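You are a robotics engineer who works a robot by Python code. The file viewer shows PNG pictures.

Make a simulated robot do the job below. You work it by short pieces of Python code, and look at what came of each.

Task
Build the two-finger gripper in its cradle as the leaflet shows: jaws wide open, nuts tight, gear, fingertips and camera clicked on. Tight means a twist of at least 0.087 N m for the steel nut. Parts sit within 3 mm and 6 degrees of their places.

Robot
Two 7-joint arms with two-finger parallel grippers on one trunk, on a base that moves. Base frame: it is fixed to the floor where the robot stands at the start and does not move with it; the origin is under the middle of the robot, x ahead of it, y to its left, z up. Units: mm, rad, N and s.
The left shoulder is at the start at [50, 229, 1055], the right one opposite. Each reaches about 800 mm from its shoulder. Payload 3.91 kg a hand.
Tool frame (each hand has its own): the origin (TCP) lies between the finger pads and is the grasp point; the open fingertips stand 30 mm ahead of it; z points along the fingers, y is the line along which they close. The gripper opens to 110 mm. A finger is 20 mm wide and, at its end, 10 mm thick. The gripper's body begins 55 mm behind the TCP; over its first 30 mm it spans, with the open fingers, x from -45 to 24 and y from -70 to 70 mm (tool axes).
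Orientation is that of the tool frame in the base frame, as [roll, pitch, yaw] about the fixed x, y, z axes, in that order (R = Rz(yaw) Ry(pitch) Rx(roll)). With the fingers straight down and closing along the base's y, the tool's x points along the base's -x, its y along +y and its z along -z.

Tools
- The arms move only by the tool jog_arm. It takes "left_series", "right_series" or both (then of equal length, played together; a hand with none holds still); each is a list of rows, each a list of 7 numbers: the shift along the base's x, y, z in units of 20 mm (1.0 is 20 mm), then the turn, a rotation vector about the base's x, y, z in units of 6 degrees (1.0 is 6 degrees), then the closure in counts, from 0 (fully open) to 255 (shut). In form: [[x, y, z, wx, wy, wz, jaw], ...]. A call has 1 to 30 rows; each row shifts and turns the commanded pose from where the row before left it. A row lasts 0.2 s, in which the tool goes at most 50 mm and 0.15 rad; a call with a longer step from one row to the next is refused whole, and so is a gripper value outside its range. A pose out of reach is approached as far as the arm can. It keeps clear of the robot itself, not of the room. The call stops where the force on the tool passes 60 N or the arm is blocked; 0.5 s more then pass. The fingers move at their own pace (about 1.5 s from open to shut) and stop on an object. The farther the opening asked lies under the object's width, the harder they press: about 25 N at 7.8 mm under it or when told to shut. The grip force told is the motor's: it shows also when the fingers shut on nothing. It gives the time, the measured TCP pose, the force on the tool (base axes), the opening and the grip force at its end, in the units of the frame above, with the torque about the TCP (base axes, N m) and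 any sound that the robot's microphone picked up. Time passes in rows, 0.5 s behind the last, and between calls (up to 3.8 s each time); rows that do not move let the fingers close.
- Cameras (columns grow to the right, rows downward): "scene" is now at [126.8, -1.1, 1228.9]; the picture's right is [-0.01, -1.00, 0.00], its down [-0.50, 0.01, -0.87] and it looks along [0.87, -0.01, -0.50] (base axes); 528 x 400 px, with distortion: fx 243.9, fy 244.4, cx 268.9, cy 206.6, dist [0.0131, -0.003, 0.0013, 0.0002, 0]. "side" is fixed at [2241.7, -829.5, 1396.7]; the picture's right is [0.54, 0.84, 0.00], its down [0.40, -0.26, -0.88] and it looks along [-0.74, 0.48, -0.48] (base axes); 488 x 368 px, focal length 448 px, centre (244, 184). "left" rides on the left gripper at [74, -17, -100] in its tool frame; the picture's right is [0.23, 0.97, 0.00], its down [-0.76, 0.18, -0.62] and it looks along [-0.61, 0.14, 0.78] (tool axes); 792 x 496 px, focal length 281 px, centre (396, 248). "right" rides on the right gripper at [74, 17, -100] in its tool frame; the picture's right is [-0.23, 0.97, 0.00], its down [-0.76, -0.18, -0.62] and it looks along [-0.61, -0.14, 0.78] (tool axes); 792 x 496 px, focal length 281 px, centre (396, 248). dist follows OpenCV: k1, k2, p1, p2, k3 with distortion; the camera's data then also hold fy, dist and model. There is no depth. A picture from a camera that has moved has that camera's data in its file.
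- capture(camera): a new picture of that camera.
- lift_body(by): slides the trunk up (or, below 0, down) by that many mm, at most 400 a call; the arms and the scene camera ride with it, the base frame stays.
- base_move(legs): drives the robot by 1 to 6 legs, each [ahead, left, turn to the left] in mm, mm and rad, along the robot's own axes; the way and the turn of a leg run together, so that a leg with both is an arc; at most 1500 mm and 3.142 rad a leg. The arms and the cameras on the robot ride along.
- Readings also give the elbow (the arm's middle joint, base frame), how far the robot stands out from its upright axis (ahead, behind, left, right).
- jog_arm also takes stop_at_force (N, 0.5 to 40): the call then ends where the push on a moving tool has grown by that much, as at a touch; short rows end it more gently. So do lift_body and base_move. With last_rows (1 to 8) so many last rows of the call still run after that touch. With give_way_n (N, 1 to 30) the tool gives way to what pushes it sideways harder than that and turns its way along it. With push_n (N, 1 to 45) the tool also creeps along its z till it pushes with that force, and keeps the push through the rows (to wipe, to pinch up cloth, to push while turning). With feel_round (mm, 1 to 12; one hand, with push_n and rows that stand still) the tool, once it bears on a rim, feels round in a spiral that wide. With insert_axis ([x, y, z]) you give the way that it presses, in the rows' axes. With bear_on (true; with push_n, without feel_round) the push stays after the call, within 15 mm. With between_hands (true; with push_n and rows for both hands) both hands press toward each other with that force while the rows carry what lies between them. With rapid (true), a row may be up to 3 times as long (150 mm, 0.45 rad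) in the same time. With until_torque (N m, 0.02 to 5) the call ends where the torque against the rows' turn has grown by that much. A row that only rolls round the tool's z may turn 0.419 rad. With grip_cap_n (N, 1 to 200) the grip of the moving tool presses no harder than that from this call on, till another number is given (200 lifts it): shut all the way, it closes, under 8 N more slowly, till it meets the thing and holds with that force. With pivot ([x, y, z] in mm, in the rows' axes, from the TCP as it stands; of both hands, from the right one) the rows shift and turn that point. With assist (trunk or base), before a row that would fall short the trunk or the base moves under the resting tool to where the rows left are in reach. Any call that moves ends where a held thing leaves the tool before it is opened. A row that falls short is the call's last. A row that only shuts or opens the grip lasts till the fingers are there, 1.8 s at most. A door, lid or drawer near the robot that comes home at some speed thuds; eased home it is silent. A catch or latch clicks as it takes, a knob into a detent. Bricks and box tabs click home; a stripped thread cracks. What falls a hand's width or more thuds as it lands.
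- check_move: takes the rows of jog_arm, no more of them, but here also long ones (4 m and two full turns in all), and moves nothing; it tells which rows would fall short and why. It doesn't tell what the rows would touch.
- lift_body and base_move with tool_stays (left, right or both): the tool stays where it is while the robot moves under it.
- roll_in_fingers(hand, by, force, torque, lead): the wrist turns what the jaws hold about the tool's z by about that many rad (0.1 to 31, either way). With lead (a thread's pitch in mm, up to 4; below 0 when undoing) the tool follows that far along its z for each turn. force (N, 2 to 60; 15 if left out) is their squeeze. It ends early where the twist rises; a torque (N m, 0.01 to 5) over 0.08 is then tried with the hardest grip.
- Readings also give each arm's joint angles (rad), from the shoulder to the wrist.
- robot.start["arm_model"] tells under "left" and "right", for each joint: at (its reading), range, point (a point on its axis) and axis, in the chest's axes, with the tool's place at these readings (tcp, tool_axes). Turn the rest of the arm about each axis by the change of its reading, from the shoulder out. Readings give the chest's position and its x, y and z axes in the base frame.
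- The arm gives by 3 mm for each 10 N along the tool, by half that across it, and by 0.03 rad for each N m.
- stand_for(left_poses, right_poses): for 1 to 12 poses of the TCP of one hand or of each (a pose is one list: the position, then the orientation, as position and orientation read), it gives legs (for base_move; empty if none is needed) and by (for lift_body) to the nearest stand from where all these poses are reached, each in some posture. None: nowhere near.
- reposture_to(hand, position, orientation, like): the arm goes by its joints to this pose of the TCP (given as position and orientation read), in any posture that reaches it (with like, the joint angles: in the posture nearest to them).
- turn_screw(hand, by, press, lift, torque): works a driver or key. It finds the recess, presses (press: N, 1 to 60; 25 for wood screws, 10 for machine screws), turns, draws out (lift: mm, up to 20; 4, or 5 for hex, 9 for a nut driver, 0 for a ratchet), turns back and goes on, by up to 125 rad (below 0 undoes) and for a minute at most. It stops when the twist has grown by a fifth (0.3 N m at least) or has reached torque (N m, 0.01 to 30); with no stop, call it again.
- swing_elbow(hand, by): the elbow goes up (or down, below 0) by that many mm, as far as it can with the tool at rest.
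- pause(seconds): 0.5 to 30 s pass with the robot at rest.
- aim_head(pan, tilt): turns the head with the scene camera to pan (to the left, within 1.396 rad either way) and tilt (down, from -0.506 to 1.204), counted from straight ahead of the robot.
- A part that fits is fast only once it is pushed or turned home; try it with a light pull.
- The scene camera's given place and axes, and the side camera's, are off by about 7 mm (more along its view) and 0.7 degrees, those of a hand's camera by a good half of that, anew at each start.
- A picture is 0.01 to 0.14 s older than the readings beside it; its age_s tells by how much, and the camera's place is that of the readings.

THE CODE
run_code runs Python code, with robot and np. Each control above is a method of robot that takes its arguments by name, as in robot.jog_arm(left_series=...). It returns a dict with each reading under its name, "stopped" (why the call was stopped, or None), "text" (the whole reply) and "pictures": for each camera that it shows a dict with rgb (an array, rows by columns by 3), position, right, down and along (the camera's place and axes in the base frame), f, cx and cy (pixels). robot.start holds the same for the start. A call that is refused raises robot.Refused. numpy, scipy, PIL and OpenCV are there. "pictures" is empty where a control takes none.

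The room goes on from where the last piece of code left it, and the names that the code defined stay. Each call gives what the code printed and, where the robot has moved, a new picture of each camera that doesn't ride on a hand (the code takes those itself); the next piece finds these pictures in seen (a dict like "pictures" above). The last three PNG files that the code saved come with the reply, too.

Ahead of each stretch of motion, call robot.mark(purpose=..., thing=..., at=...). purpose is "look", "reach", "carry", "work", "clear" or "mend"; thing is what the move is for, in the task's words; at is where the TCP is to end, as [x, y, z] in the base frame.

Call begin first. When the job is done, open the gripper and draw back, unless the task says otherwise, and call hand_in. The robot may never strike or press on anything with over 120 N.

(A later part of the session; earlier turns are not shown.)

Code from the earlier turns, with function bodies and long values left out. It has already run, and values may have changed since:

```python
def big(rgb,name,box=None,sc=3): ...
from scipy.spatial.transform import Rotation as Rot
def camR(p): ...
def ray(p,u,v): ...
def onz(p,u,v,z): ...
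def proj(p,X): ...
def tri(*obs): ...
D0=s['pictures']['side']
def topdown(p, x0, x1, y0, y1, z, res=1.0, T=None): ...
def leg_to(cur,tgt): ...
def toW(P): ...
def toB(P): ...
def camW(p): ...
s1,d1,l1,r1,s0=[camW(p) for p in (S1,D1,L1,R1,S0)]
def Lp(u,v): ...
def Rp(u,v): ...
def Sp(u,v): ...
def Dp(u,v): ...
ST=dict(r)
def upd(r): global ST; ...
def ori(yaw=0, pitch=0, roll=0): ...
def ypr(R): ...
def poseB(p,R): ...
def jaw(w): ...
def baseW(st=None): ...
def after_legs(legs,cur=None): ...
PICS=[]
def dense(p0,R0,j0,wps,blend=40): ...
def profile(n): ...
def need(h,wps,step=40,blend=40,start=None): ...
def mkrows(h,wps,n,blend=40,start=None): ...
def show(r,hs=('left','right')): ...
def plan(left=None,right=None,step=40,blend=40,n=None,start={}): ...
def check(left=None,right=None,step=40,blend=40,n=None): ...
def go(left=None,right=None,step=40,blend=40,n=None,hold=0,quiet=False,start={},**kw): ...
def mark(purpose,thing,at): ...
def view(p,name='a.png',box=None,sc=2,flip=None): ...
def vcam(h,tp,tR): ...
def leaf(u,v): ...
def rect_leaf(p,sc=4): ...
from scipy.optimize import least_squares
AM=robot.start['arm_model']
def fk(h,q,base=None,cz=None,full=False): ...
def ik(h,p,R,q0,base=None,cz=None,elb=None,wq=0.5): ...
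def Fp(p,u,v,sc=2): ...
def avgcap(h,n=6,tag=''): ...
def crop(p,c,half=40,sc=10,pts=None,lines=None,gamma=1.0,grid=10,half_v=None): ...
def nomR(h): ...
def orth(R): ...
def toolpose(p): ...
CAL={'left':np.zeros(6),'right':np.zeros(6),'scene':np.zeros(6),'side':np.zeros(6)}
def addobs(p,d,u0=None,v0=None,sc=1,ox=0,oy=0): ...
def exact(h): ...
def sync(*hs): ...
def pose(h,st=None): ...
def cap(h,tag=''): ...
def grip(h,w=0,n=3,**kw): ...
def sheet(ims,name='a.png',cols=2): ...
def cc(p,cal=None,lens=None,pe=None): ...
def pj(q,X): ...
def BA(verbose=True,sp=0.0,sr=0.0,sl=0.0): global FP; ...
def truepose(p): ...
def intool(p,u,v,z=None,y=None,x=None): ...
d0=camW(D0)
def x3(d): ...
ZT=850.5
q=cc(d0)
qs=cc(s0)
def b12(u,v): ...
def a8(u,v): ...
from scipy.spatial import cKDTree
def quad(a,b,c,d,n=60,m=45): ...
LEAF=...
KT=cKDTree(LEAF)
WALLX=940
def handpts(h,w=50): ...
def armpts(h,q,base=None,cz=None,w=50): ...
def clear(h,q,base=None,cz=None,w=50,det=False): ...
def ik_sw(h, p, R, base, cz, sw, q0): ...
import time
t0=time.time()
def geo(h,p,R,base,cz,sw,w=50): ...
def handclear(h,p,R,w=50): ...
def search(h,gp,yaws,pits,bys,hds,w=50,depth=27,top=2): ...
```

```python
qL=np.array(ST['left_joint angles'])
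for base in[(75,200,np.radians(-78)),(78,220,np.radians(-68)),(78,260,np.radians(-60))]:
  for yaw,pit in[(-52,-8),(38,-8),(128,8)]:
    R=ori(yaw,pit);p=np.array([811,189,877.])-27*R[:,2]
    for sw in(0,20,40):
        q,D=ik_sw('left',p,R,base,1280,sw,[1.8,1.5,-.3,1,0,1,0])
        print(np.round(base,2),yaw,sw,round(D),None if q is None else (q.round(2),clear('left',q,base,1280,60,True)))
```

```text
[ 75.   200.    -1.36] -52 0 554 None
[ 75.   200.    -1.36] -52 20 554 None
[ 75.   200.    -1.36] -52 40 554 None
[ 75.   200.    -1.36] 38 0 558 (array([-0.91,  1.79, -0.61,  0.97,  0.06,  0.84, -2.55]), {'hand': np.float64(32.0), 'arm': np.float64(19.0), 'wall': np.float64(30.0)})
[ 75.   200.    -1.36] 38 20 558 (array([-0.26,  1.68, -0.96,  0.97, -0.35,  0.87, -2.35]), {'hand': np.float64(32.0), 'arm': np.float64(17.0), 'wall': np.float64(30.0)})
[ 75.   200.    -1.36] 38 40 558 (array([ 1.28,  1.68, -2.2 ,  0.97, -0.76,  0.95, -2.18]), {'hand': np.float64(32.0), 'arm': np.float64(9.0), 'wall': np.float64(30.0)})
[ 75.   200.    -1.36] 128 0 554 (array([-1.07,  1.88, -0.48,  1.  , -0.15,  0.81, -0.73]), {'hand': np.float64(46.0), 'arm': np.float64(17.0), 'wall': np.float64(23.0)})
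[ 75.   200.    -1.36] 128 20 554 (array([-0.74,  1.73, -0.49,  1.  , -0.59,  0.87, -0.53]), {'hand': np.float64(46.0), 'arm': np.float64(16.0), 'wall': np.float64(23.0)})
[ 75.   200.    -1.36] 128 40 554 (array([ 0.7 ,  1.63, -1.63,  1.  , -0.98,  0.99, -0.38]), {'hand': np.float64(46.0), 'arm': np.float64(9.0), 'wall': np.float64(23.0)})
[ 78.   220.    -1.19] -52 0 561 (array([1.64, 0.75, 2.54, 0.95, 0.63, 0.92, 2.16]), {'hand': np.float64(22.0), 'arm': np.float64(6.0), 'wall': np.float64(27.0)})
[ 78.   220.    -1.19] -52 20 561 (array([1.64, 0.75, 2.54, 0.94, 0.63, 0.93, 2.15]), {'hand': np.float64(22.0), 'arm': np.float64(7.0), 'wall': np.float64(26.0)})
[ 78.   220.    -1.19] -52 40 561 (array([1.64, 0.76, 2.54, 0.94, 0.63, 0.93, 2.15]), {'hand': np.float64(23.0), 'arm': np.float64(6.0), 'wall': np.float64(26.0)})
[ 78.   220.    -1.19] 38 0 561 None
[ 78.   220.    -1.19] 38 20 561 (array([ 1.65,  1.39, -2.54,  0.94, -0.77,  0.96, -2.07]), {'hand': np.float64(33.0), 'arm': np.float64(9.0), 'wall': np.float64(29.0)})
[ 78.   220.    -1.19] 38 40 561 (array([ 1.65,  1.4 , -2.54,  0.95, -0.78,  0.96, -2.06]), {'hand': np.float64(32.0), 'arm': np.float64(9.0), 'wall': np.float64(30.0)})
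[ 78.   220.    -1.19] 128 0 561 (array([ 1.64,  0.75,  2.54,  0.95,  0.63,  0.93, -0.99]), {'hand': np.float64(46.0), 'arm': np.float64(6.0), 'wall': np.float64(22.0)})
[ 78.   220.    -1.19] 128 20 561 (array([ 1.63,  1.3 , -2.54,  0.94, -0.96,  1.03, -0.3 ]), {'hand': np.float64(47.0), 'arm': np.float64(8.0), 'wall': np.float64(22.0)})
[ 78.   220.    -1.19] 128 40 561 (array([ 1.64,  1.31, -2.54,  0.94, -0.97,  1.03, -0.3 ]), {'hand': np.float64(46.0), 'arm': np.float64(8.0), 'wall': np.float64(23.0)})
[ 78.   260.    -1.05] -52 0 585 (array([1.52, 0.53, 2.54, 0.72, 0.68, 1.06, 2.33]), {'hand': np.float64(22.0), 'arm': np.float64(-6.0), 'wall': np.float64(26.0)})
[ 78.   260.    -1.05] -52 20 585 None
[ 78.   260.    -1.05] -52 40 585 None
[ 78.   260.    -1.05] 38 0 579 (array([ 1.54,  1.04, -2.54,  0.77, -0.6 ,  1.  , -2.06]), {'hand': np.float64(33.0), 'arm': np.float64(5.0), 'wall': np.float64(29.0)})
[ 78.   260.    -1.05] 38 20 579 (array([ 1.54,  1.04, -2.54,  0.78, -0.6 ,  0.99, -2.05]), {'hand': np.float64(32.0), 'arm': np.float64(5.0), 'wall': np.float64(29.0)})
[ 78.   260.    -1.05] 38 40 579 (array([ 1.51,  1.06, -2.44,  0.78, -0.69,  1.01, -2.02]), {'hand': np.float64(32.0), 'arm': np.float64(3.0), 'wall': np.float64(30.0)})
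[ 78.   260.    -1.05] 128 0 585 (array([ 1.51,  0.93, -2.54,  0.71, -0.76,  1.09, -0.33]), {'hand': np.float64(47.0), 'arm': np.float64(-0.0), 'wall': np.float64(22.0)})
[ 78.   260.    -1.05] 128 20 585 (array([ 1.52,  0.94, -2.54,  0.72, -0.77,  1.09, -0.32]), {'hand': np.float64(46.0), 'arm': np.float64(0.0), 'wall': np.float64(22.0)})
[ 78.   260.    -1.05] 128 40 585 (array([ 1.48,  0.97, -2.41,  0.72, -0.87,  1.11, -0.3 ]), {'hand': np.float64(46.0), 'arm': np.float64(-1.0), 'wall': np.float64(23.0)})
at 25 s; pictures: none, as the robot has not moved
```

```python
for base in[(78,200,np.radians(-85)),(78,150,np.radians(-85)),(78,200,np.radians(-92)),(78,120,np.radians(-78))]:
  for yaw,pit in[(-52,-10),(38,-8),(128,10)]:
    R=ori(yaw,pit);p=np.array([811,189,883.])-28*R[:,2]
    for sw in(0,20,35):
        q,D=ik_sw('left',p,R,base,1280,sw,[1.1,1.9,-2.3,1,-.4,1,0])
        print(np.round(base,2),yaw,sw,round(D),None if q is None else (q.round(2),[float(v) for v in clear('left',q,base,1280,60,True).values()]))
```

```text
[ 78.   200.    -1.48] -52 0 555 (array([-0.6 ,  1.76, -0.96,  1.  , -0.18,  0.85,  2.38]), [27.0, 23.0, 24.0])
[ 78.   200.    -1.48] -52 20 555 (array([ 0.4 ,  1.71, -1.64,  1.  , -0.62,  0.91,  2.59]), [27.0, 21.0, 24.0])
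[ 78.   200.    -1.48] -52 35 555 (array([ 1.14,  1.75, -2.15,  1.  , -0.91,  1.  ,  2.7 ]), [27.0, 17.0, 24.0])
[ 78.   200.    -1.48] 38 0 556 (array([-0.1 ,  1.73, -1.47,  0.99,  0.1 ,  0.86, -2.62]), [34.0, 24.0, 29.0])
[ 78.   200.    -1.48] 38 20 556 (array([ 0.85,  1.76, -2.1 ,  0.99, -0.35,  0.88, -2.4 ]), [34.0, 21.0, 29.0])
[ 78.   200.    -1.48] 38 35 556 (array([ 1.29,  1.84, -2.29,  0.99, -0.66,  0.94, -2.26]), [34.0, 16.0, 29.0])
[ 78.   200.    -1.48] 128 0 555 (array([-0.6 ,  1.76, -0.96,  1.  , -0.18,  0.85, -0.76]), [50.0, 23.0, 20.0])
[ 78.   200.    -1.48] 128 20 555 (array([ 0.4 ,  1.71, -1.64,  1.  , -0.62,  0.91, -0.56]), [50.0, 21.0, 20.0])
[ 78.   200.    -1.48] 128 35 555 (array([ 1.15,  1.75, -2.15,  1.  , -0.91,  1.  , -0.44]), [50.0, 17.0, 20.0])
[ 78.   150.    -1.48] -52 0 556 (array([-0.08,  1.72, -1.49,  0.99, -0.19,  0.84,  2.3 ]), [27.0, 23.0, 24.0])
[ 78.   150.    -1.48] -52 20 556 (array([ 0.87,  1.76, -2.12,  0.99, -0.63,  0.91,  2.5 ]), [27.0, 20.0, 24.0])
[ 78.   150.    -1.48] -52 35 556 (array([ 1.3 ,  1.84, -2.3 ,  0.99, -0.92,  1.  ,  2.61]), [27.0, 15.0, 24.0])
[ 78.   150.    -1.48] 38 0 562 (array([ 0.52,  1.73, -2.1 ,  0.94,  0.09,  0.89, -2.7 ]), [34.0, 22.0, 29.0])
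[ 78.   150.    -1.48] 38 20 562 (array([ 1.13,  1.83, -2.38,  0.94, -0.35,  0.91, -2.5 ]), [34.0, 19.0, 29.0])
[ 78.   150.    -1.48] 38 35 562 (array([ 1.4 ,  1.91, -2.4 ,  0.94, -0.66,  0.97, -2.37]), [34.0, 13.0, 29.0])
[ 78.   150.    -1.48] 128 0 556 (array([-0.08,  1.72, -1.49,  0.99, -0.19,  0.84, -0.84]), [50.0, 23.0, 20.0])
[ 78.   150.    -1.48] 128 20 556 (array([ 0.87,  1.76, -2.12,  0.99, -0.63,  0.91, -0.64]), [50.0, 20.0, 20.0])
[ 78.   150.    -1.48] 128 35 556 (array([ 1.3 ,  1.84, -2.31,  0.99, -0.92,  1.  , -0.53]), [50.0, 15.0, 20.0])
[ 78.   200.    -1.61] -52 0 560 (array([ 0.45,  1.72, -2.02,  0.96, -0.18,  0.86,  2.33]), [27.0, 21.0, 24.0])
[ 78.   200.    -1.61] -52 20 560 (array([ 1.1 ,  1.82, -2.35,  0.96, -0.61,  0.93,  2.52]), [27.0, 19.0, 24.0])
[ 78.   200.    -1.61] -52 35 560 (array([ 1.39,  1.91, -2.39,  0.96, -0.91,  1.01,  2.63]), [27.0, 14.0, 24.0])
[ 78.   200.    -1.61] 38 0 564 (array([ 0.89,  1.77, -2.47,  0.93,  0.09,  0.89, -2.66]), [34.0, 21.0, 29.0])
[ 78.   200.    -1.61] 38 20 564 (array([ 1.24,  1.9 , -2.5 ,  0.93, -0.34,  0.91, -2.46]), [34.0, 18.0, 29.0])
[ 78.   200.    -1.61] 38 35 564 (array([ 1.44,  1.99, -2.45,  0.93, -0.65,  0.97, -2.34]), [34.0, 12.0, 29.0])
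[ 78.   200.    -1.61] 128 0 560 (array([ 0.45,  1.72, -2.03,  0.96, -0.19,  0.87, -0.81]), [50.0, 21.0, 20.0])
[ 78.   200.    -1.61] 128 20 560 (array([ 1.1 ,  1.82, -2.35,  0.96, -0.61,  0.93, -0.62]), [50.0, 19.0, 20.0])
[ 78.   200.    -1.61] 128 35 560 (array([ 1.39,  1.91, -2.39,  0.96, -0.91,  1.01, -0.51]), [50.0, 14.0, 20.0])
[ 78.   120.    -1.36] -52 0 554 (array([-0.69,  1.78, -0.87,  1.  , -0.2 ,  0.83,  2.3 ]), [27.0, 23.0, 24.0])
[ 78.   120.    -1.36] -52 20 554 (array([ 0.24,  1.7 , -1.48,  1.  , -0.63,  0.9 ,  2.5 ]), [27.0, 20.0, 24.0])
[ 78.   120.    -1.36] -52 35 554 (array([ 1.08,  1.73, -2.08,  1.  , -0.93,  0.99,  2.61]), [27.0, 16.0, 24.0])
[ 78.   120.    -1.36] 38 0 560 (array([-0.28,  1.72, -1.29,  0.96,  0.09,  0.88, -2.71]), [34.0, 23.0, 29.0])
[ 78.   120.    -1.36] 38 20 560 (array([ 0.79,  1.73, -2.03,  0.96, -0.35,  0.9 , -2.5 ]), [34.0, 19.0, 29.0])
[ 78.   120.    -1.36] 38 35 560 (array([ 1.29,  1.8 , -2.3 ,  0.96, -0.67,  0.96, -2.37]), [34.0, 14.0, 29.0])
[ 78.   120.    -1.36] 128 0 554 (array([-0.69,  1.78, -0.87,  1.  , -0.2 ,  0.83, -0.84]), [50.0, 23.0, 20.0])
[ 78.   120.    -1.36] 128 20 554 (array([ 0.24,  1.7 , -1.48,  1.  , -0.63,  0.9 , -0.64]), [50.0, 20.0, 20.0])
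[ 78.   120.    -1.36] 128 35 554 (array([ 1.08,  1.73, -2.08,  1.  , -0.93,  0.99, -0.53]), [50.0, 16.0, 20.0])
at 25 s; pictures: none, as the robot has not moved
```

```python
mark('clear','green block',(400,-200,1060))
p0=pose('right')[0]
r=grip('right',28,2)
sync('left','right')
r=go(right=[(p0+[0,0,70],None,28),((400,-200,1060),ori(0),30)],left=[((520,200,1085),ori(10,20),100),((420,400,1060),ori(55,0),60)],blend=60)
g7=cap('right','after green');view(g7,'a.png',sc=1.5)
def drive(x,y,hd,**kw):
    leg=leg_to(baseW(),[x,y,np.radians(hd)]);r=upd(robot.base_move(legs=[leg],**kw));show(r);print(r['stands out']);return r
mark('reach','servo',(811,189,911))
r=upd(robot.lift_body(by=225));show(r)
r=drive(75,165,-85)
```

```text
right pos [ 445.1 -106.   915.8] ypr [0.38 0.17 0.09] F [ 0.6 -0.8 -0.5] T [0.04 0.   0.02] w 27.9 gf 0.0 elb [ 313. -372. 1146.] q [1.93, 0.543, -1.859, 1.778, -1.29, 1.415, -1.976]
t 25.8 stopped None base [-0.08 -0.06 -0.  ] chest z 1054.8 {'left_mean force': [0.37, -0.24, -0.05], 'right_mean force': [0.08, 0.17, 0.15], "right joints allow a turn about the tool's z of": [5.236, -1.047]}
left pos [ 420.6  399.8 1060.4] ypr [55.55  0.17 -0.26] F [-0.9  0.2 -0.1] T [-0.03  0.01  0.  ] w 59.1 gf 0.1 elb [ 167.  506. 1126.] q [2.124, 1.175, -1.656, 1.607, -1.333, 1.979, -1.705]
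right pos [ 400.4 -200.5 1059.6] ypr [-0.08 -0.29  0.03] F [ 0.1 -0.  -0.6] T [-0.01 -0.01 -0.01] w 28.8 gf 0.0 elb [ 237. -444. 1188.] q [2.21, 0.817, -1.735, 1.836, -1.065, 1.756, -2.107]
t 29.1 stopped None base [-0.08 -0.06 -0.  ] chest z 1054.7 {"left joints allow a turn about the tool's z of": [1.222, -4.712], "right joints allow a turn about the tool's z of": [5.411, -0.873]}
left pos [ 419.6  399.2 1284. ] ypr [55.55  0.06 -0.15] F [ 0.2 -0.5  0.1] T [ 0.01 -0.02  0.02] w 59.1 gf 0.1 elb [ 167.  505. 1353.] q [2.143, 1.176, -1.686, 1.611, -1.326, 1.969, -1.707]
right pos [ 400.8 -199.7 1283.8] ypr [-0.14 -0.29 -0.03] F [ 0.2 -0.2  0.1] T [-0.01  0.03 -0.06] w 28.8 gf 0.1 elb [ 236. -444. 1409.] q [2.204, 0.819, -1.733, 1.84, -1.068, 1.756, -2.105]
t 32.2 stopped None base [-0.08 -0.06 -0.  ] chest z 1280.0 {}
left pos [ 514.3 -212.9 1284.4] ypr [-28.9    0.23  -0.32] F [ 1.1  0.4 -0.1] T [0.03 0.02 0.02] w 59.1 gf 0.0 elb [ 595.   50. 1355.] q [2.145, 1.175, -1.684, 1.609, -1.326, 1.97, -1.705]
right pos [ -83.5 -252.1 1284.1] ypr [-84.37  -0.23  -0.15] F [ 0.3 -0.6  0.1] T [-0.01 -0.04 -0.02] w 28.8 gf 0.1 elb [-341. -111. 1410.] q [2.206, 0.819, -1.731, 1.838, -1.068, 1.758, -2.105]
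t 36.3 stopped None base [ 74.3  165.7   -1.47] chest z 1279.6 {}
[480.0, 295.0, 568.0, 507.0]
at 36 s; pictures: scene, side, a.png
```

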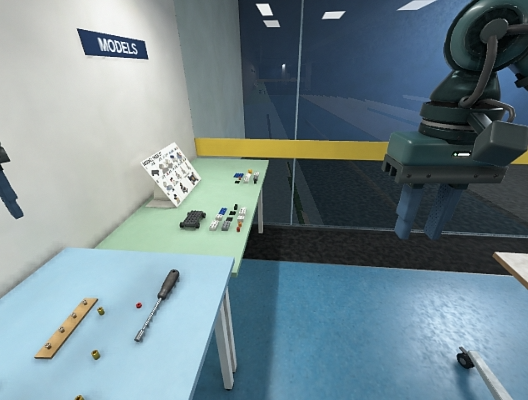

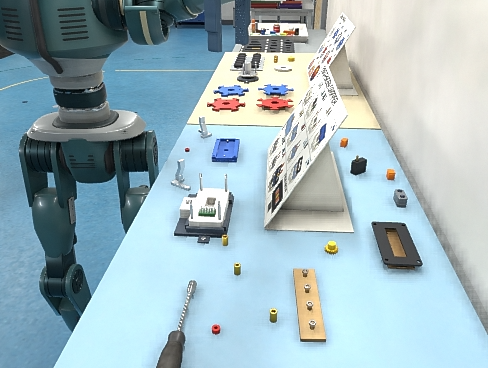

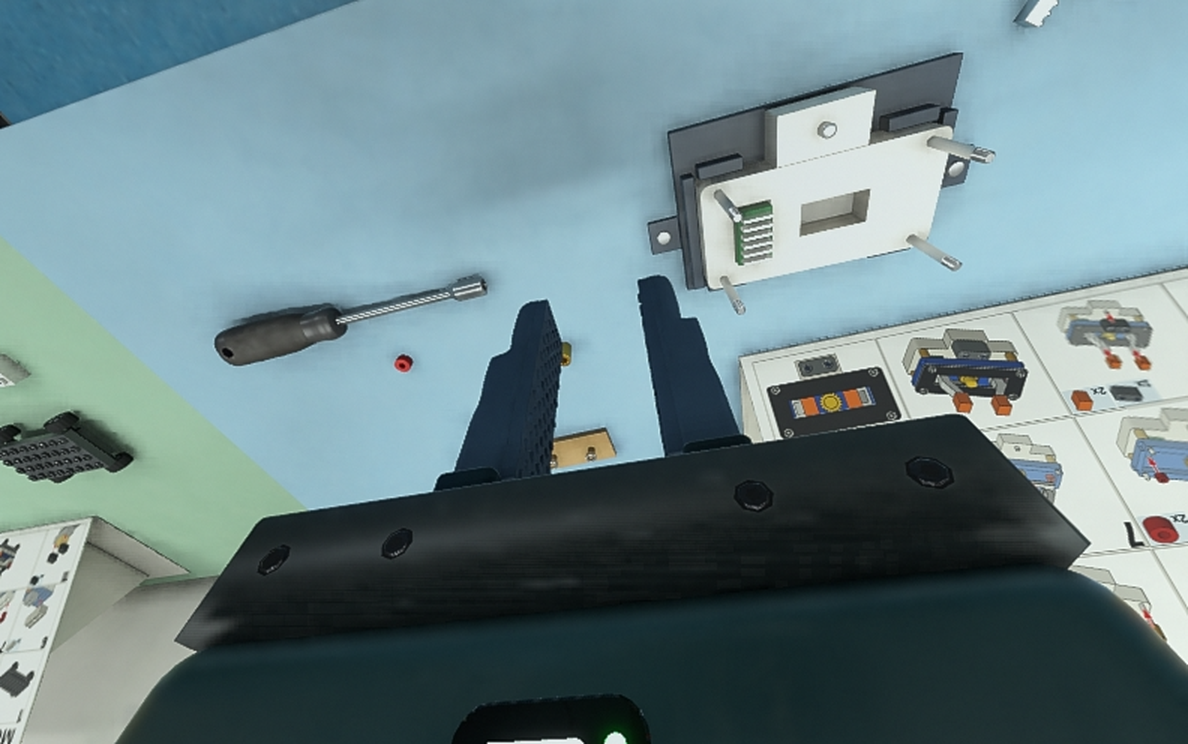

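```python
def keep(name,tag=''):
    p=camW(seen[name]);p.update(cam=name,tag=tag,id=len(PICS));PICS.append(p);return p
s3=keep('scene','sideways')
sheet([crop(s0,(359,26),25,14),crop(s3,(113,44),45,8,half_v=25)],'a.png')
qs=cc(s0);q3=cc(s3)
for a,b in[((349.3,17.2),(77.3,28.3)),((368.9,22.3),(145.5,41.3)),((367.5,34.8),(148.5,59)),((348,29.8),(83.3,55.3))]: print(tri((qs,*a),(q3,*b)))
print('table back edge',[onz(q3,u,v,ZT) for u,v in[(0,298),(64,248),(139,207)]],'front',[onz(q3,u,v,ZT) for u,v in[(193,399),(233,259)]])
l3=avgcap('left',2,'high');view(l3,'b.png',sc=1.8)
for pp,RR in[((890,160,893),ori(0,0)),((900,160,893),ori(0,0)),((915,160,893),ori(0,0)),((930,160,893),ori(0,0)),((945,160,893),ori(0,0))]:
    qq=robot.stand_for(left_poses=[poseB(pp,RR)]);print(pp,qq['text'].replace('\n',' | '), after_legs(qq['legs']) if qq.get('legs') is not None else None)
```

```text
(array([  961.71, -1073.85,  1590.96]), [2.2, 2.2])
(array([  979.3 , -1598.97,  1603.18]), [8.9, 8.9])
(array([  961.92, -1562.3 ,  1507.98]), [2.9, 2.9])
(array([  941.17, -1033.03,  1501.08]), [0.6, 0.6])
table back edge [array([ 944.85, -390.76,  850.5 ]), array([ 949.81, -626.74,  850.5 ]), array([ 844.47, -960.25,  850.5 ])] front [array([ 269.29, -195.84,  850.5 ]), array([ 285.45, -626.59,  850.5 ])]
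(890, 160, 893) legs: None | by: None None
(900, 160, 893) legs: None | by: None None
(915, 160, 893) legs: None | by: None None
(930, 160, 893) legs: None | by: None None
(945, 160, 893) legs: None | by: None None
at 36 s; pictures: scene, side, a.png, b.png
```

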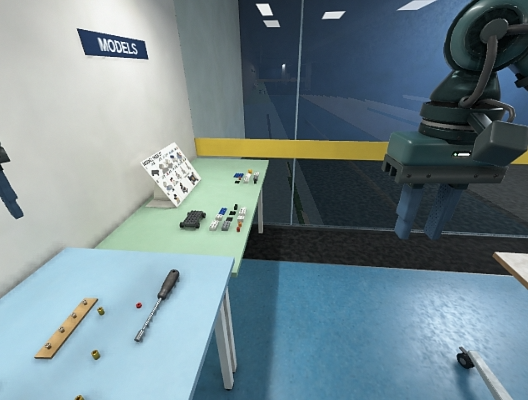

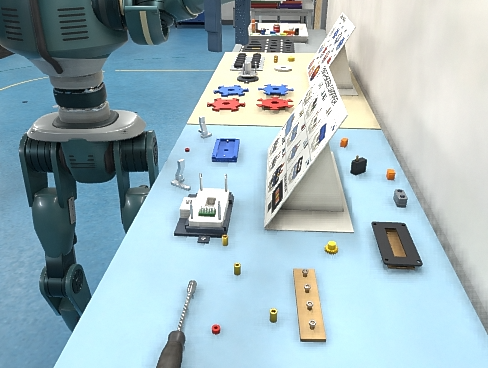

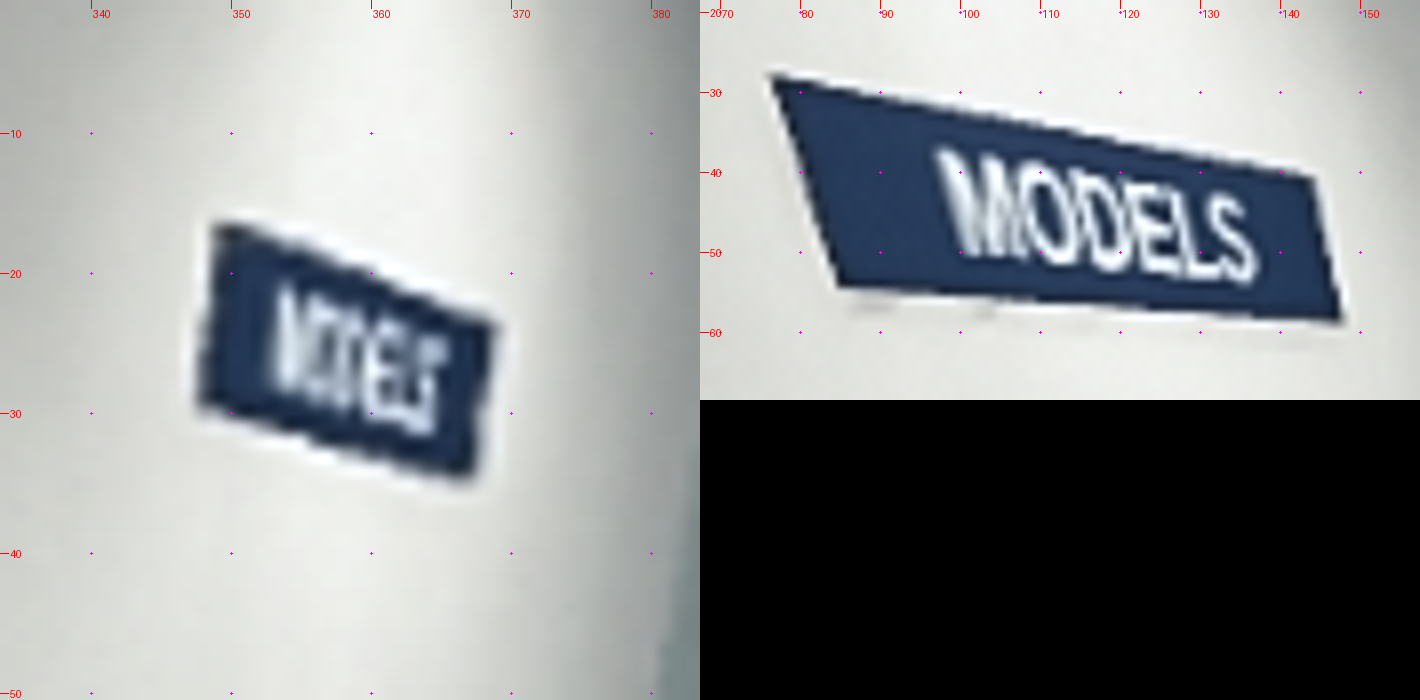

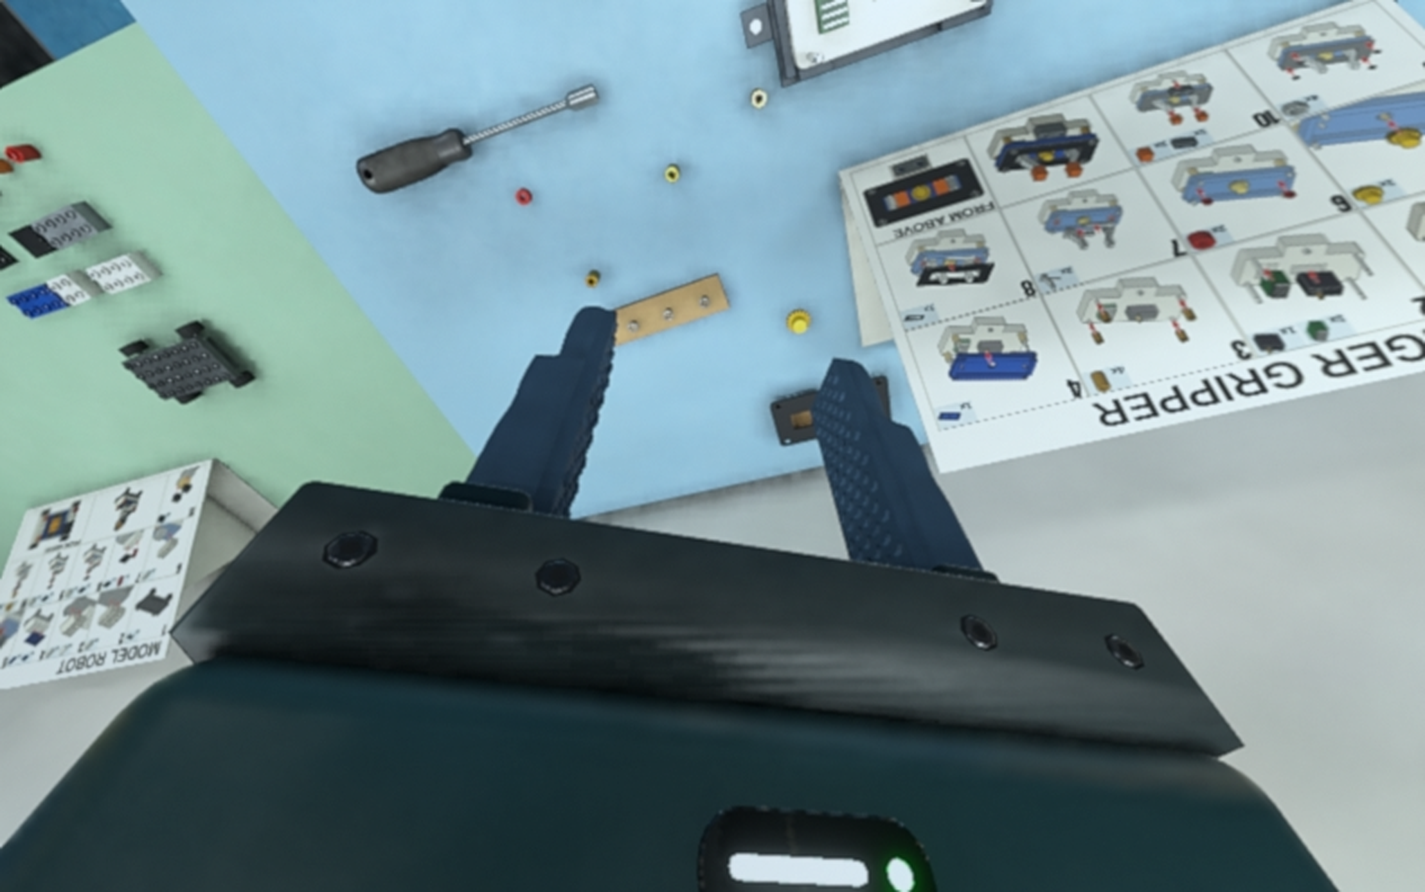

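```python
WALLX=938
def sim(h,wps,step=40,blend=40,w=60,q0=None,show_=True,base=None,cz=None,start=None):
    n=need(h,wps,step,blend,start);rows,path=mkrows(h,wps,n,blend,start);q=np.array(ST[h+'_joint angles'] if q0 is None else q0)
    for k,(p,R) in enumerate(path):
        q,e=ik(h,p,R,q,base,cz)
        if show_: print(k,p.round(0),q.round(2),round(e,1),[float(v) for v in clear(h,q,base,cz,w,True).values()],fk(h,q,base,cz,True)[2][3].round(0))
    return q
RS=ori(38,-8)
w=[((700,20,1240),ori(10,-3)),((815,200,1190),RS)]
q=sim('left',w);check(left=w)
for z in range(1190,900,-30): print(z,handclear('left',np.array([815,200,z]),RS,45),handclear('left',np.array([825,200,z]),RS,45))
```

```text
0 [ 519. -205. 1283.] [ 2.15  1.2  -1.69  1.63 -1.33  1.97 -1.69] 0.0 [231.0, 206.0, 284.0] [ 599.   59. 1349.]
1 [ 531. -191. 1280.] [ 2.16  1.25 -1.68  1.66 -1.33  1.99 -1.67] 0.0 [218.0, 198.0, 279.0] [ 604.   73. 1342.]
2 [ 548. -169. 1276.] [ 2.26  1.33 -1.78  1.69 -1.33  2.   -1.65] 0.0 [200.0, 189.0, 273.0] [ 610.   96. 1336.]
3 [ 571. -140. 1270.] [ 2.59  1.41 -2.12  1.73 -1.33  2.   -1.64] 0.0 [179.0, 183.0, 270.0] [ 613.  128. 1331.]
4 [ 594. -112. 1265.] [ 2.96  1.46 -2.5   1.72 -1.35  2.   -1.64] 12.2 [160.0, 176.0, 268.0] [ 615.  148. 1323.]
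5 [ 617.  -83. 1260.] [ 2.96  1.48 -2.52  1.65 -1.39  2.   -1.64] 40.9 [139.0, 169.0, 263.0] [ 616.  149. 1316.]
6 [ 640.  -54. 1254.] [ 2.96  1.48 -2.56  1.55 -1.43  2.   -1.67] 67.3 [115.0, 167.0, 235.0] [ 616.  149. 1315.]
7 [ 663.  -26. 1249.] [ 2.96  1.51 -2.56  1.43 -1.5   2.   -1.72] 90.6 [90.0, 160.0, 195.0] [ 617.  150. 1306.]
8 [ 686.    3. 1243.] [ 2.94  1.51 -2.56  1.25 -1.56  2.   -1.83] 109.3 [72.0, 158.0, 144.0] [ 617.  150. 1304.]
9 [ 707.   32. 1236.] [ 2.91  1.5  -2.56  1.01 -1.6   2.   -1.99] 122.0 [79.0, 162.0, 82.0] [ 616.  148. 1309.]
10 [ 727.   63. 1228.] [ 2.84  1.45 -2.56  0.67 -1.61  2.   -2.22] 126.3 [106.0, 174.0, 23.0] [ 615.  141. 1322.]
11 [ 747.   93. 1220.] [ 2.44  1.3  -2.56  0.04 -1.37  2.   -2.64] 117.5 [130.0, 192.0, -16.0] [ 609.   98. 1340.]
12 [ 766.  124. 1211.] [ 2.64  1.36 -2.56  0.04 -1.57  2.   -2.63] 100.6 [126.0, 189.0, -24.0] [ 612.  120. 1338.]
13 [ 786.  154. 1203.] [ 2.92  1.4  -2.56  0.04 -1.86  2.   -2.61] 82.0 [121.0, 187.0, -29.0] [ 612.  142. 1338.]
14 [ 800.  177. 1196.] [ 2.96  1.41 -2.56  0.04 -1.94  2.   -2.58] 69.2 [117.0, 183.0, -31.0] [ 613.  145. 1335.]
15 [ 810.  192. 1192.] [ 2.96  1.43 -1.67  0.04 -2.85  2.   -2.57] 61.8 [115.0, 186.0, -33.0] [ 611.  159. 1340.]
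16 [ 815.  200. 1190.] [ 2.96  1.44 -1.68  0.04 -2.85  2.   -2.56] 59.6 [113.0, 184.0, -33.0] [ 612.  159. 1339.]
17 rows: left hand would fall short: row 5, 6, 7, 8, 9, 10, 11, 12, 13, 14, 15, 16, 17 (row 5: joint 1, 6 at its end (1 is at the shoulder); short by 11.0 mm and 0.017 rad; another posture of the arm reaches the last pose; with assist the robot looks for a place from which the rows are in reach)
1190 (np.float64(76.0), np.float64(27.0), np.float64(303.0)) (np.float64(85.0), np.float64(17.0), np.float64(303.0))
1160 (np.float64(65.0), np.float64(27.0), np.float64(273.0)) (np.float64(74.0), np.float64(17.0), np.float64(273.0))
1130 (np.float64(63.0), np.float64(27.0), np.float64(243.0)) (np.float64(72.0), np.float64(17.0), np.float64(243.0))
1100 (np.float64(55.0), np.float64(27.0), np.float64(213.0)) (np.float64(62.0), np.float64(17.0), np.float64(213.0))
1070 (np.float64(40.0), np.float64(27.0), np.float64(183.0)) (np.float64(49.0), np.float64(17.0), np.float64(183.0))
1040 (np.float64(29.0), np.float64(27.0), np.float64(153.0)) (np.float64(39.0), np.float64(17.0), np.float64(153.0))
1010 (np.float64(30.0), np.float64(27.0), np.float64(123.0)) (np.float64(40.0), np.float64(17.0), np.float64(123.0))
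980 (np.float64(27.0), np.float64(27.0), np.float64(93.0)) (np.float64(37.0), np.float64(17.0), np.float64(93.0))
950 (np.float64(36.0), np.float64(27.0), np.float64(63.0)) (np.float64(45.0), np.float64(17.0), np.float64(63.0))
920 (np.float64(41.0), np.float64(27.0), np.float64(33.0)) (np.float64(49.0), np.float64(17.0), np.float64(33.0))
at 36 s; pictures: scene, side
```

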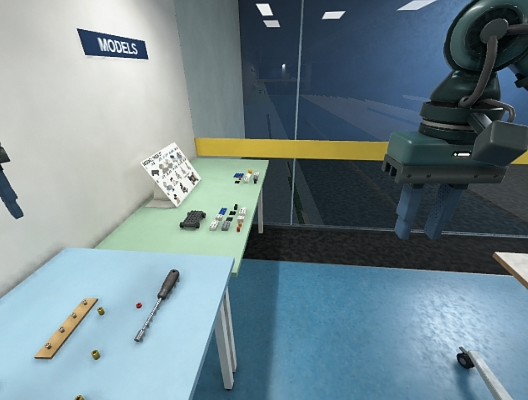

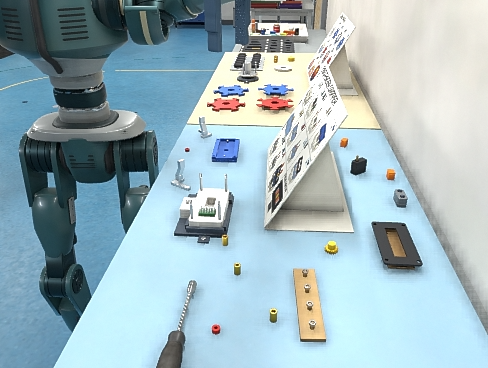

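```python
def swivel(h,q,base=None,cz=None):
    J=fk(h,q,base,cz,True)[2];e=J[5]-J[1];e/=np.linalg.norm(e);up=np.array([0,0,1.])-e*e[2];up/=np.linalg.norm(up);out=np.cross(up,e)*(1 if h=='left' else -1);v=J[3]-J[1]
    return np.degrees(np.arctan2(v@out,v@up))
def jsim(h,q1,q0=None,n=10,w=60):
    q0=np.array(ST[h+'_joint angles'] if q0 is None else q0)
    for u in np.linspace(0,1,n+1):
        q=q0+(q1-q0)*u;t,R=fk(h,q);print(' ',round(u,1),t.round(0),ypr(R).round(0),[float(v) for v in clear(h,q,None,None,w,True).values()])
PRE=np.array([812,198,1170.]);GP=np.array([811,189,883.])-28*RS[:,2]
for sw in(15,25,35,45):
    q,D=ik_sw('left',PRE,RS,baseW(),ST['chest position'][2],sw,[1.1,1.9,-2.3,1,-.4,1,0])
    if q is None: print(sw,None);continue
    qe=sim('left',[(GP,RS)],q0=q,start=(PRE,RS),show_=False,step=25)
    print(sw,q.round(2),round(swivel('left',q)),'->',qe.round(2),round(swivel('left',qe)),clear('left',qe,None,None,45,True),np.linalg.norm(fk('left',qe)[0]-GP).round(1))
    if sw==25: qpre=q
jsim('left',qpre)
```

```text
15 [ 0.26  2.28 -1.57  1.13 -0.19  1.27 -2.5 ] 15 -> [ 0.39  1.72 -1.9   0.94 -0.    0.89 -2.62] 4 {'hand': np.float64(34.0), 'arm': np.float64(21.0), 'wall': np.float64(27.0)} 0.0
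25 [ 0.4   2.28 -1.53  1.13 -0.36  1.3  -2.4 ] 25 -> [ 0.61  1.73 -2.04  0.94 -0.1   0.89 -2.58] 9 {'hand': np.float64(34.0), 'arm': np.float64(21.0), 'wall': np.float64(27.0)} 0.0
35 [ 0.54  2.27 -1.49  1.13 -0.53  1.34 -2.31] 35 -> [ 0.84  1.75 -2.18  0.94 -0.23  0.89 -2.52] 15 {'hand': np.float64(34.0), 'arm': np.float64(20.0), 'wall': np.float64(27.0)} 0.0
45 [ 0.68  2.26 -1.45  1.13 -0.7   1.39 -2.23] 45 -> [ 1.08  1.79 -2.29  0.94 -0.4   0.91 -2.44] 22 {'hand': np.float64(34.0), 'arm': np.float64(18.0), 'wall': np.float64(27.0)} 0.0
  0.0 [ 516. -211. 1286.] [-29.   0.  -0.] [236.0, 210.0, 287.0]
  0.1 [ 537. -197. 1221.] [-26. -13.  -0.] [186.0, 176.0, 275.0]
  0.2 [ 559. -171. 1164.] [-21. -24.  -0.] [113.0, 151.0, 261.0]
  0.3 [ 582. -136. 1115.] [-14. -32.   0.] [60.0, 125.0, 211.0]
  0.4 [ 608.  -93. 1078.] [ -5. -38.   2.] [17.0, 62.0, 167.0]
  0.5 [ 638.  -43. 1053.] [  6. -40.   5.] [-10.0, 41.0, 130.0]
  0.6 [ 670.   11. 1042.] [ 17. -39.   7.] [-11.0, 51.0, 101.0]
  0.7 [ 705.   67. 1047.] [ 26. -35.   7.] [-7.0, 77.0, 79.0]
  0.8 [ 742.  120. 1070.] [ 32. -28.   6.] [7.0, 113.0, 65.0]
  0.9 [ 778.  166. 1112.] [ 36. -19.   3.] [22.0, 160.0, 47.0]
  1.0 [ 812.  198. 1170.] [38. -8.  0.] [60.0, 218.0, 30.0]
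at 36 s; pictures: none, as the robot has not moved
```

```python
w=[((570,-130,1170),ori(-15,5)),((700,90,1170),ori(20,5)),((812,198,1170),RS)]
q=sim('left',w);print(swivel('left',q));check(left=w)
qe=sim('left',[(GP,RS)],q0=q,start=(PRE,RS),show_=True,step=40);print(swivel('left',qe))
```

```text
0 [ 517. -207. 1277.] [ 2.14  1.2  -1.69  1.64 -1.33  1.96 -1.69] 0.0 [230.0, 205.0, 284.0] [ 599.   58. 1348.]
1 [ 524. -197. 1263.] [ 2.13  1.25 -1.7   1.7  -1.36  1.94 -1.67] 0.0 [214.0, 195.0, 279.0] [ 604.   71. 1339.]
2 [ 535. -182. 1242.] [ 2.12  1.33 -1.72  1.77 -1.4   1.92 -1.63] 0.0 [192.0, 180.0, 273.0] [ 610.   90. 1325.]
3 [ 549. -161. 1213.] [ 2.09  1.43 -1.74  1.86 -1.46  1.88 -1.6 ] 0.0 [165.0, 161.0, 267.0] [ 616.  117. 1308.]
4 [ 563. -140. 1187.] [ 2.07  1.54 -1.76  1.93 -1.52  1.85 -1.58] 0.0 [140.0, 146.0, 265.0] [ 618.  144. 1291.]
5 [ 579. -114. 1172.] [ 2.07  1.64 -1.77  1.98 -1.57  1.86 -1.56] 0.0 [120.0, 133.0, 267.0] [ 616.  173. 1275.]
6 [ 598.  -83. 1170.] [ 2.07  1.75 -1.74  2.01 -1.6   1.91 -1.56] 0.0 [105.0, 123.0, 272.0] [ 611.  202. 1260.]
7 [ 617.  -50. 1170.] [ 2.08  1.85 -1.7   2.02 -1.63  1.96 -1.57] 0.0 [91.0, 117.0, 278.0] [ 603.  228. 1245.]
8 [ 636.  -18. 1170.] [ 2.05  1.94 -1.63  2.02 -1.65  2.   -1.59] 0.0 [74.0, 118.0, 259.0] [ 593.  254. 1235.]
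9 [ 655.   14. 1170.] [ 1.97  2.03 -1.53  2.   -1.66  2.   -1.61] 0.0 [55.0, 126.0, 234.0] [ 581.  279. 1235.]
10 [ 674.   46. 1170.] [ 1.91  2.1  -1.47  1.96 -1.68  2.   -1.64] 0.0 [35.0, 135.0, 209.0] [ 569.  301. 1234.]
11 [ 694.   78. 1170.] [ 1.88  2.17 -1.43  1.9  -1.7   2.   -1.68] 0.0 [19.0, 144.0, 183.0] [ 558.  318. 1234.]
12 [ 718.  107. 1170.] [ 1.87  2.2  -1.4   1.8  -1.71  2.   -1.74] 0.0 [17.0, 149.0, 152.0] [ 551.  327. 1234.]
13 [ 745.  133. 1170.] [ 1.85  2.2  -1.37  1.65 -1.71  2.   -1.81] 0.0 [16.0, 145.0, 117.0] [ 550.  328. 1237.]
14 [ 772.  159. 1170.] [ 1.83  2.19 -1.34  1.47 -1.72  2.   -1.88] 0.0 [29.0, 141.0, 81.0] [ 554.  325. 1242.]
15 [ 792.  178. 1170.] [ 1.8   2.16 -1.32  1.31 -1.72  2.   -1.94] 0.0 [44.0, 139.0, 55.0] [ 559.  320. 1249.]
16 [ 805.  191. 1170.] [ 1.78  2.13 -1.29  1.19 -1.73  2.   -1.99] 0.0 [55.0, 138.0, 38.0] [ 563.  314. 1254.]
17 [ 812.  198. 1170.] [ 1.77  2.11 -1.28  1.13 -1.74  2.   -2.01] 0.0 [60.0, 138.0, 30.0] [ 566.  310. 1257.]
115.56194219417767
18 rows: every row is in reach
0 [ 812.  198. 1161.] [ 1.78  2.12 -1.32  1.14 -1.73  1.98 -2.01] 0.0 [58.0, 133.0, 29.0] [ 565.  312. 1254.]
1 [ 812.  197. 1142.] [ 1.81  2.14 -1.38  1.15 -1.73  1.93 -2.01] 0.0 [56.0, 124.0, 29.0] [ 562.  314. 1247.]
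2 [ 812.  197. 1114.] [ 1.86  2.16 -1.48  1.16 -1.73  1.87 -2.01] 0.0 [53.0, 108.0, 29.0] [ 559.  317. 1237.]
3 [ 813.  196. 1077.] [ 1.91  2.18 -1.6   1.17 -1.73  1.79 -2.02] 0.0 [40.0, 86.0, 29.0] [ 555.  319. 1225.]
4 [ 813.  195. 1040.] [ 1.97  2.19 -1.71  1.15 -1.73  1.71 -2.04] 0.0 [27.0, 61.0, 29.0] [ 553.  318. 1213.]
5 [ 813.  194. 1003.] [ 2.03  2.2  -1.83  1.12 -1.74  1.63 -2.06] 0.0 [28.0, 34.0, 28.0] [ 552.  314. 1201.]
6 [814. 193. 966.] [ 2.1   2.2  -1.95  1.06 -1.75  1.55 -2.09] 0.0 [28.0, 7.0, 28.0] [ 552.  307. 1188.]
7 [814. 192. 939.] [ 2.17  2.2  -2.04  1.01 -1.75  1.49 -2.11] 0.0 [39.0, -14.0, 28.0] [ 553.  300. 1178.]
8 [814. 192. 920.] [ 2.22  2.2  -2.1   0.97 -1.76  1.46 -2.13] 0.0 [36.0, -27.0, 28.0] [ 554.  294. 1171.]
9 [814. 191. 911.] [ 2.24  2.2  -2.13  0.94 -1.76  1.44 -2.14] 0.0 [34.0, -33.0, 27.0] [ 554.  291. 1167.]
100.37652837498709
at 36 s; pictures: scene, side
```

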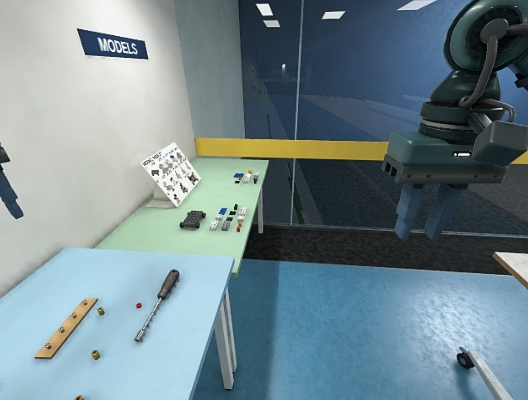

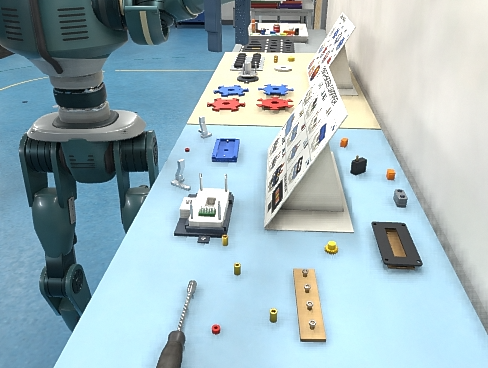

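```python
w=[((570,-130,1170),ori(-15,5),55),((700,90,1195),ori(20,5),50),((812,198,1185),RS,48)]
c=check(left=w)
if 'every row' in c['text']:
    sync('left');r=go(left=w)
    q=np.array(ST['left_joint angles']);print(swivel('left',q))
    q35,D=ik_sw('left',pose('left')[0],RS,baseW(),ST['chest position'][2],35,[1.1,1.9,-2.3,1,-.4,1,0]);ez=fk('left',q35,full=True)[2][3][2];print(q35,ez)
    sv1=avgcap('left',3,'servo1');view(sv1,'a.png',sc=2)
```

```text
18 rows: every row is in reach
left pos [ 812.8  197.6 1185.6] ypr [37.85 -8.02 -0.03] F [ 0.  -0.5  1. ] T [-0.01  0.01  0.  ] w 48.3 gf 0.1 elb [ 555.  317. 1328.] q [1.29, 2.18, -1.255, 1.105, -1.339, 1.778, -2.028]
t 40.4 stopped None base [ 74.38 165.76  -1.47] chest z 1276.6 {"left joints allow a turn about the tool's z of": [0.873, -5.934]}
89.32806162940771
[ 0.52  2.29 -1.46  1.1  -0.52  1.38 -2.32] 1441.4183697077863
at 40 s; pictures: scene, side, a.png
```

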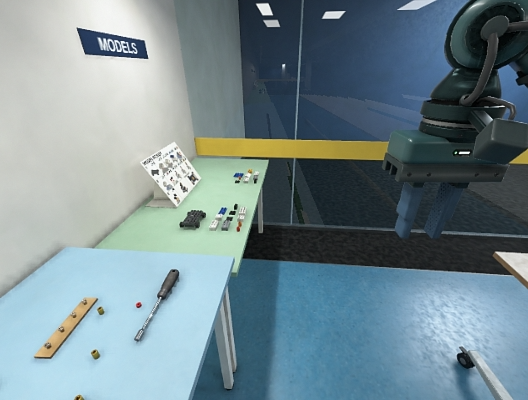

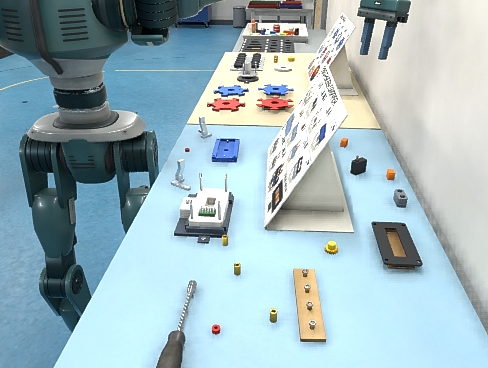

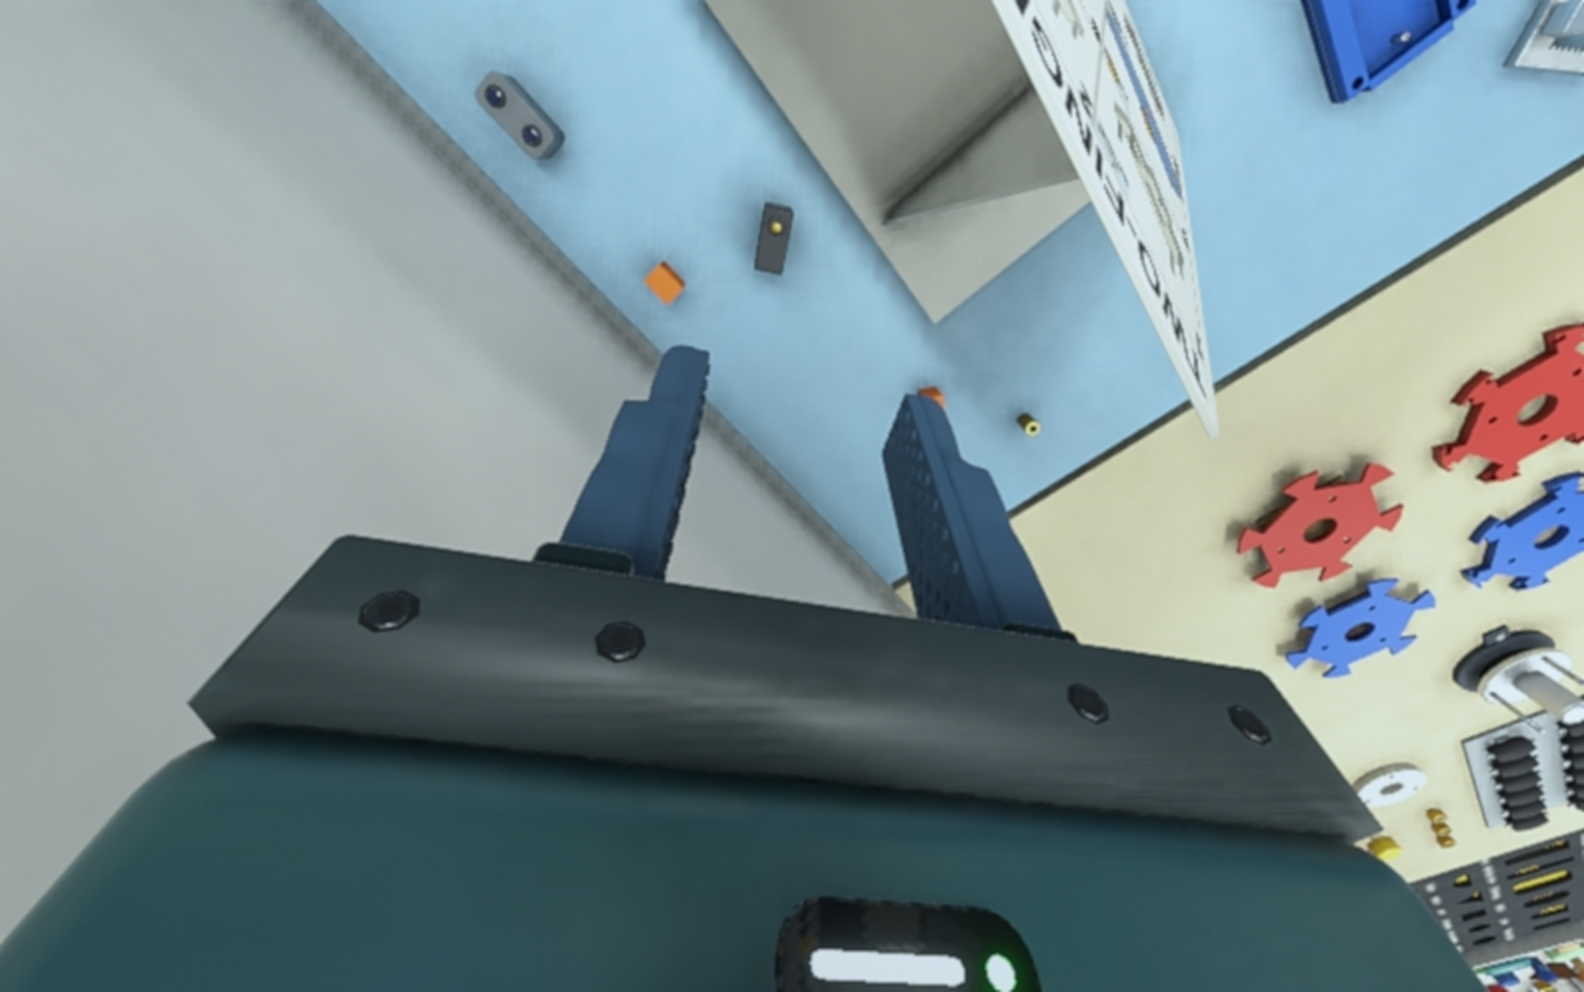

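```python
sheet([crop(sv1,(387,119),25,15,gamma=.7),crop(sv1,(332,141),25,15),crop(sv1,(260,57),31,12,gamma=.8),crop(sv1,(490,205),37,10)],'a.png')
q=cc(sv1)
print('TL',tri((q,607.3,218.3),(cc(s0),*a8(428,134)),(cc(s1),132.8,124)))
print('top edge',[onz(q,u,v,1118) for u,v in[(607.3,218.3),(496,0)]])
print('table back',[onz(q,u,v,ZT) for u,v in[(159,0),(300,156),(446,291)]],'band',[onz(q,u,v,ZT) for u,v in[(143,0),(300,170)]])
print('stand',[onz(q,u,v,ZT+2) for u,v in[(352.5,0),(467,162),(443,111)]])
```

```text
TL (array([ 712.64,  312.36, 1118.9 ]), [1.7, 2.4, 1.6])
top edge [array([ 712.68,  310.84, 1118.  ]), array([ 716.87,  157.02, 1118.  ])]
table back [array([933.99, -80.68, 850.5 ]), array([945.45, 142.8 , 850.5 ]), array([925.31, 510.49, 850.5 ])] band [array([948.32, -92.3 , 850.5 ]), array([961.85, 156.9 , 850.5 ])]
stand [array([757.74,  62.62, 852.5 ]), array([753.39, 313.84, 852.5 ]), array([741.75, 230.38, 852.5 ])]
at 40 s; pictures: a.png
```

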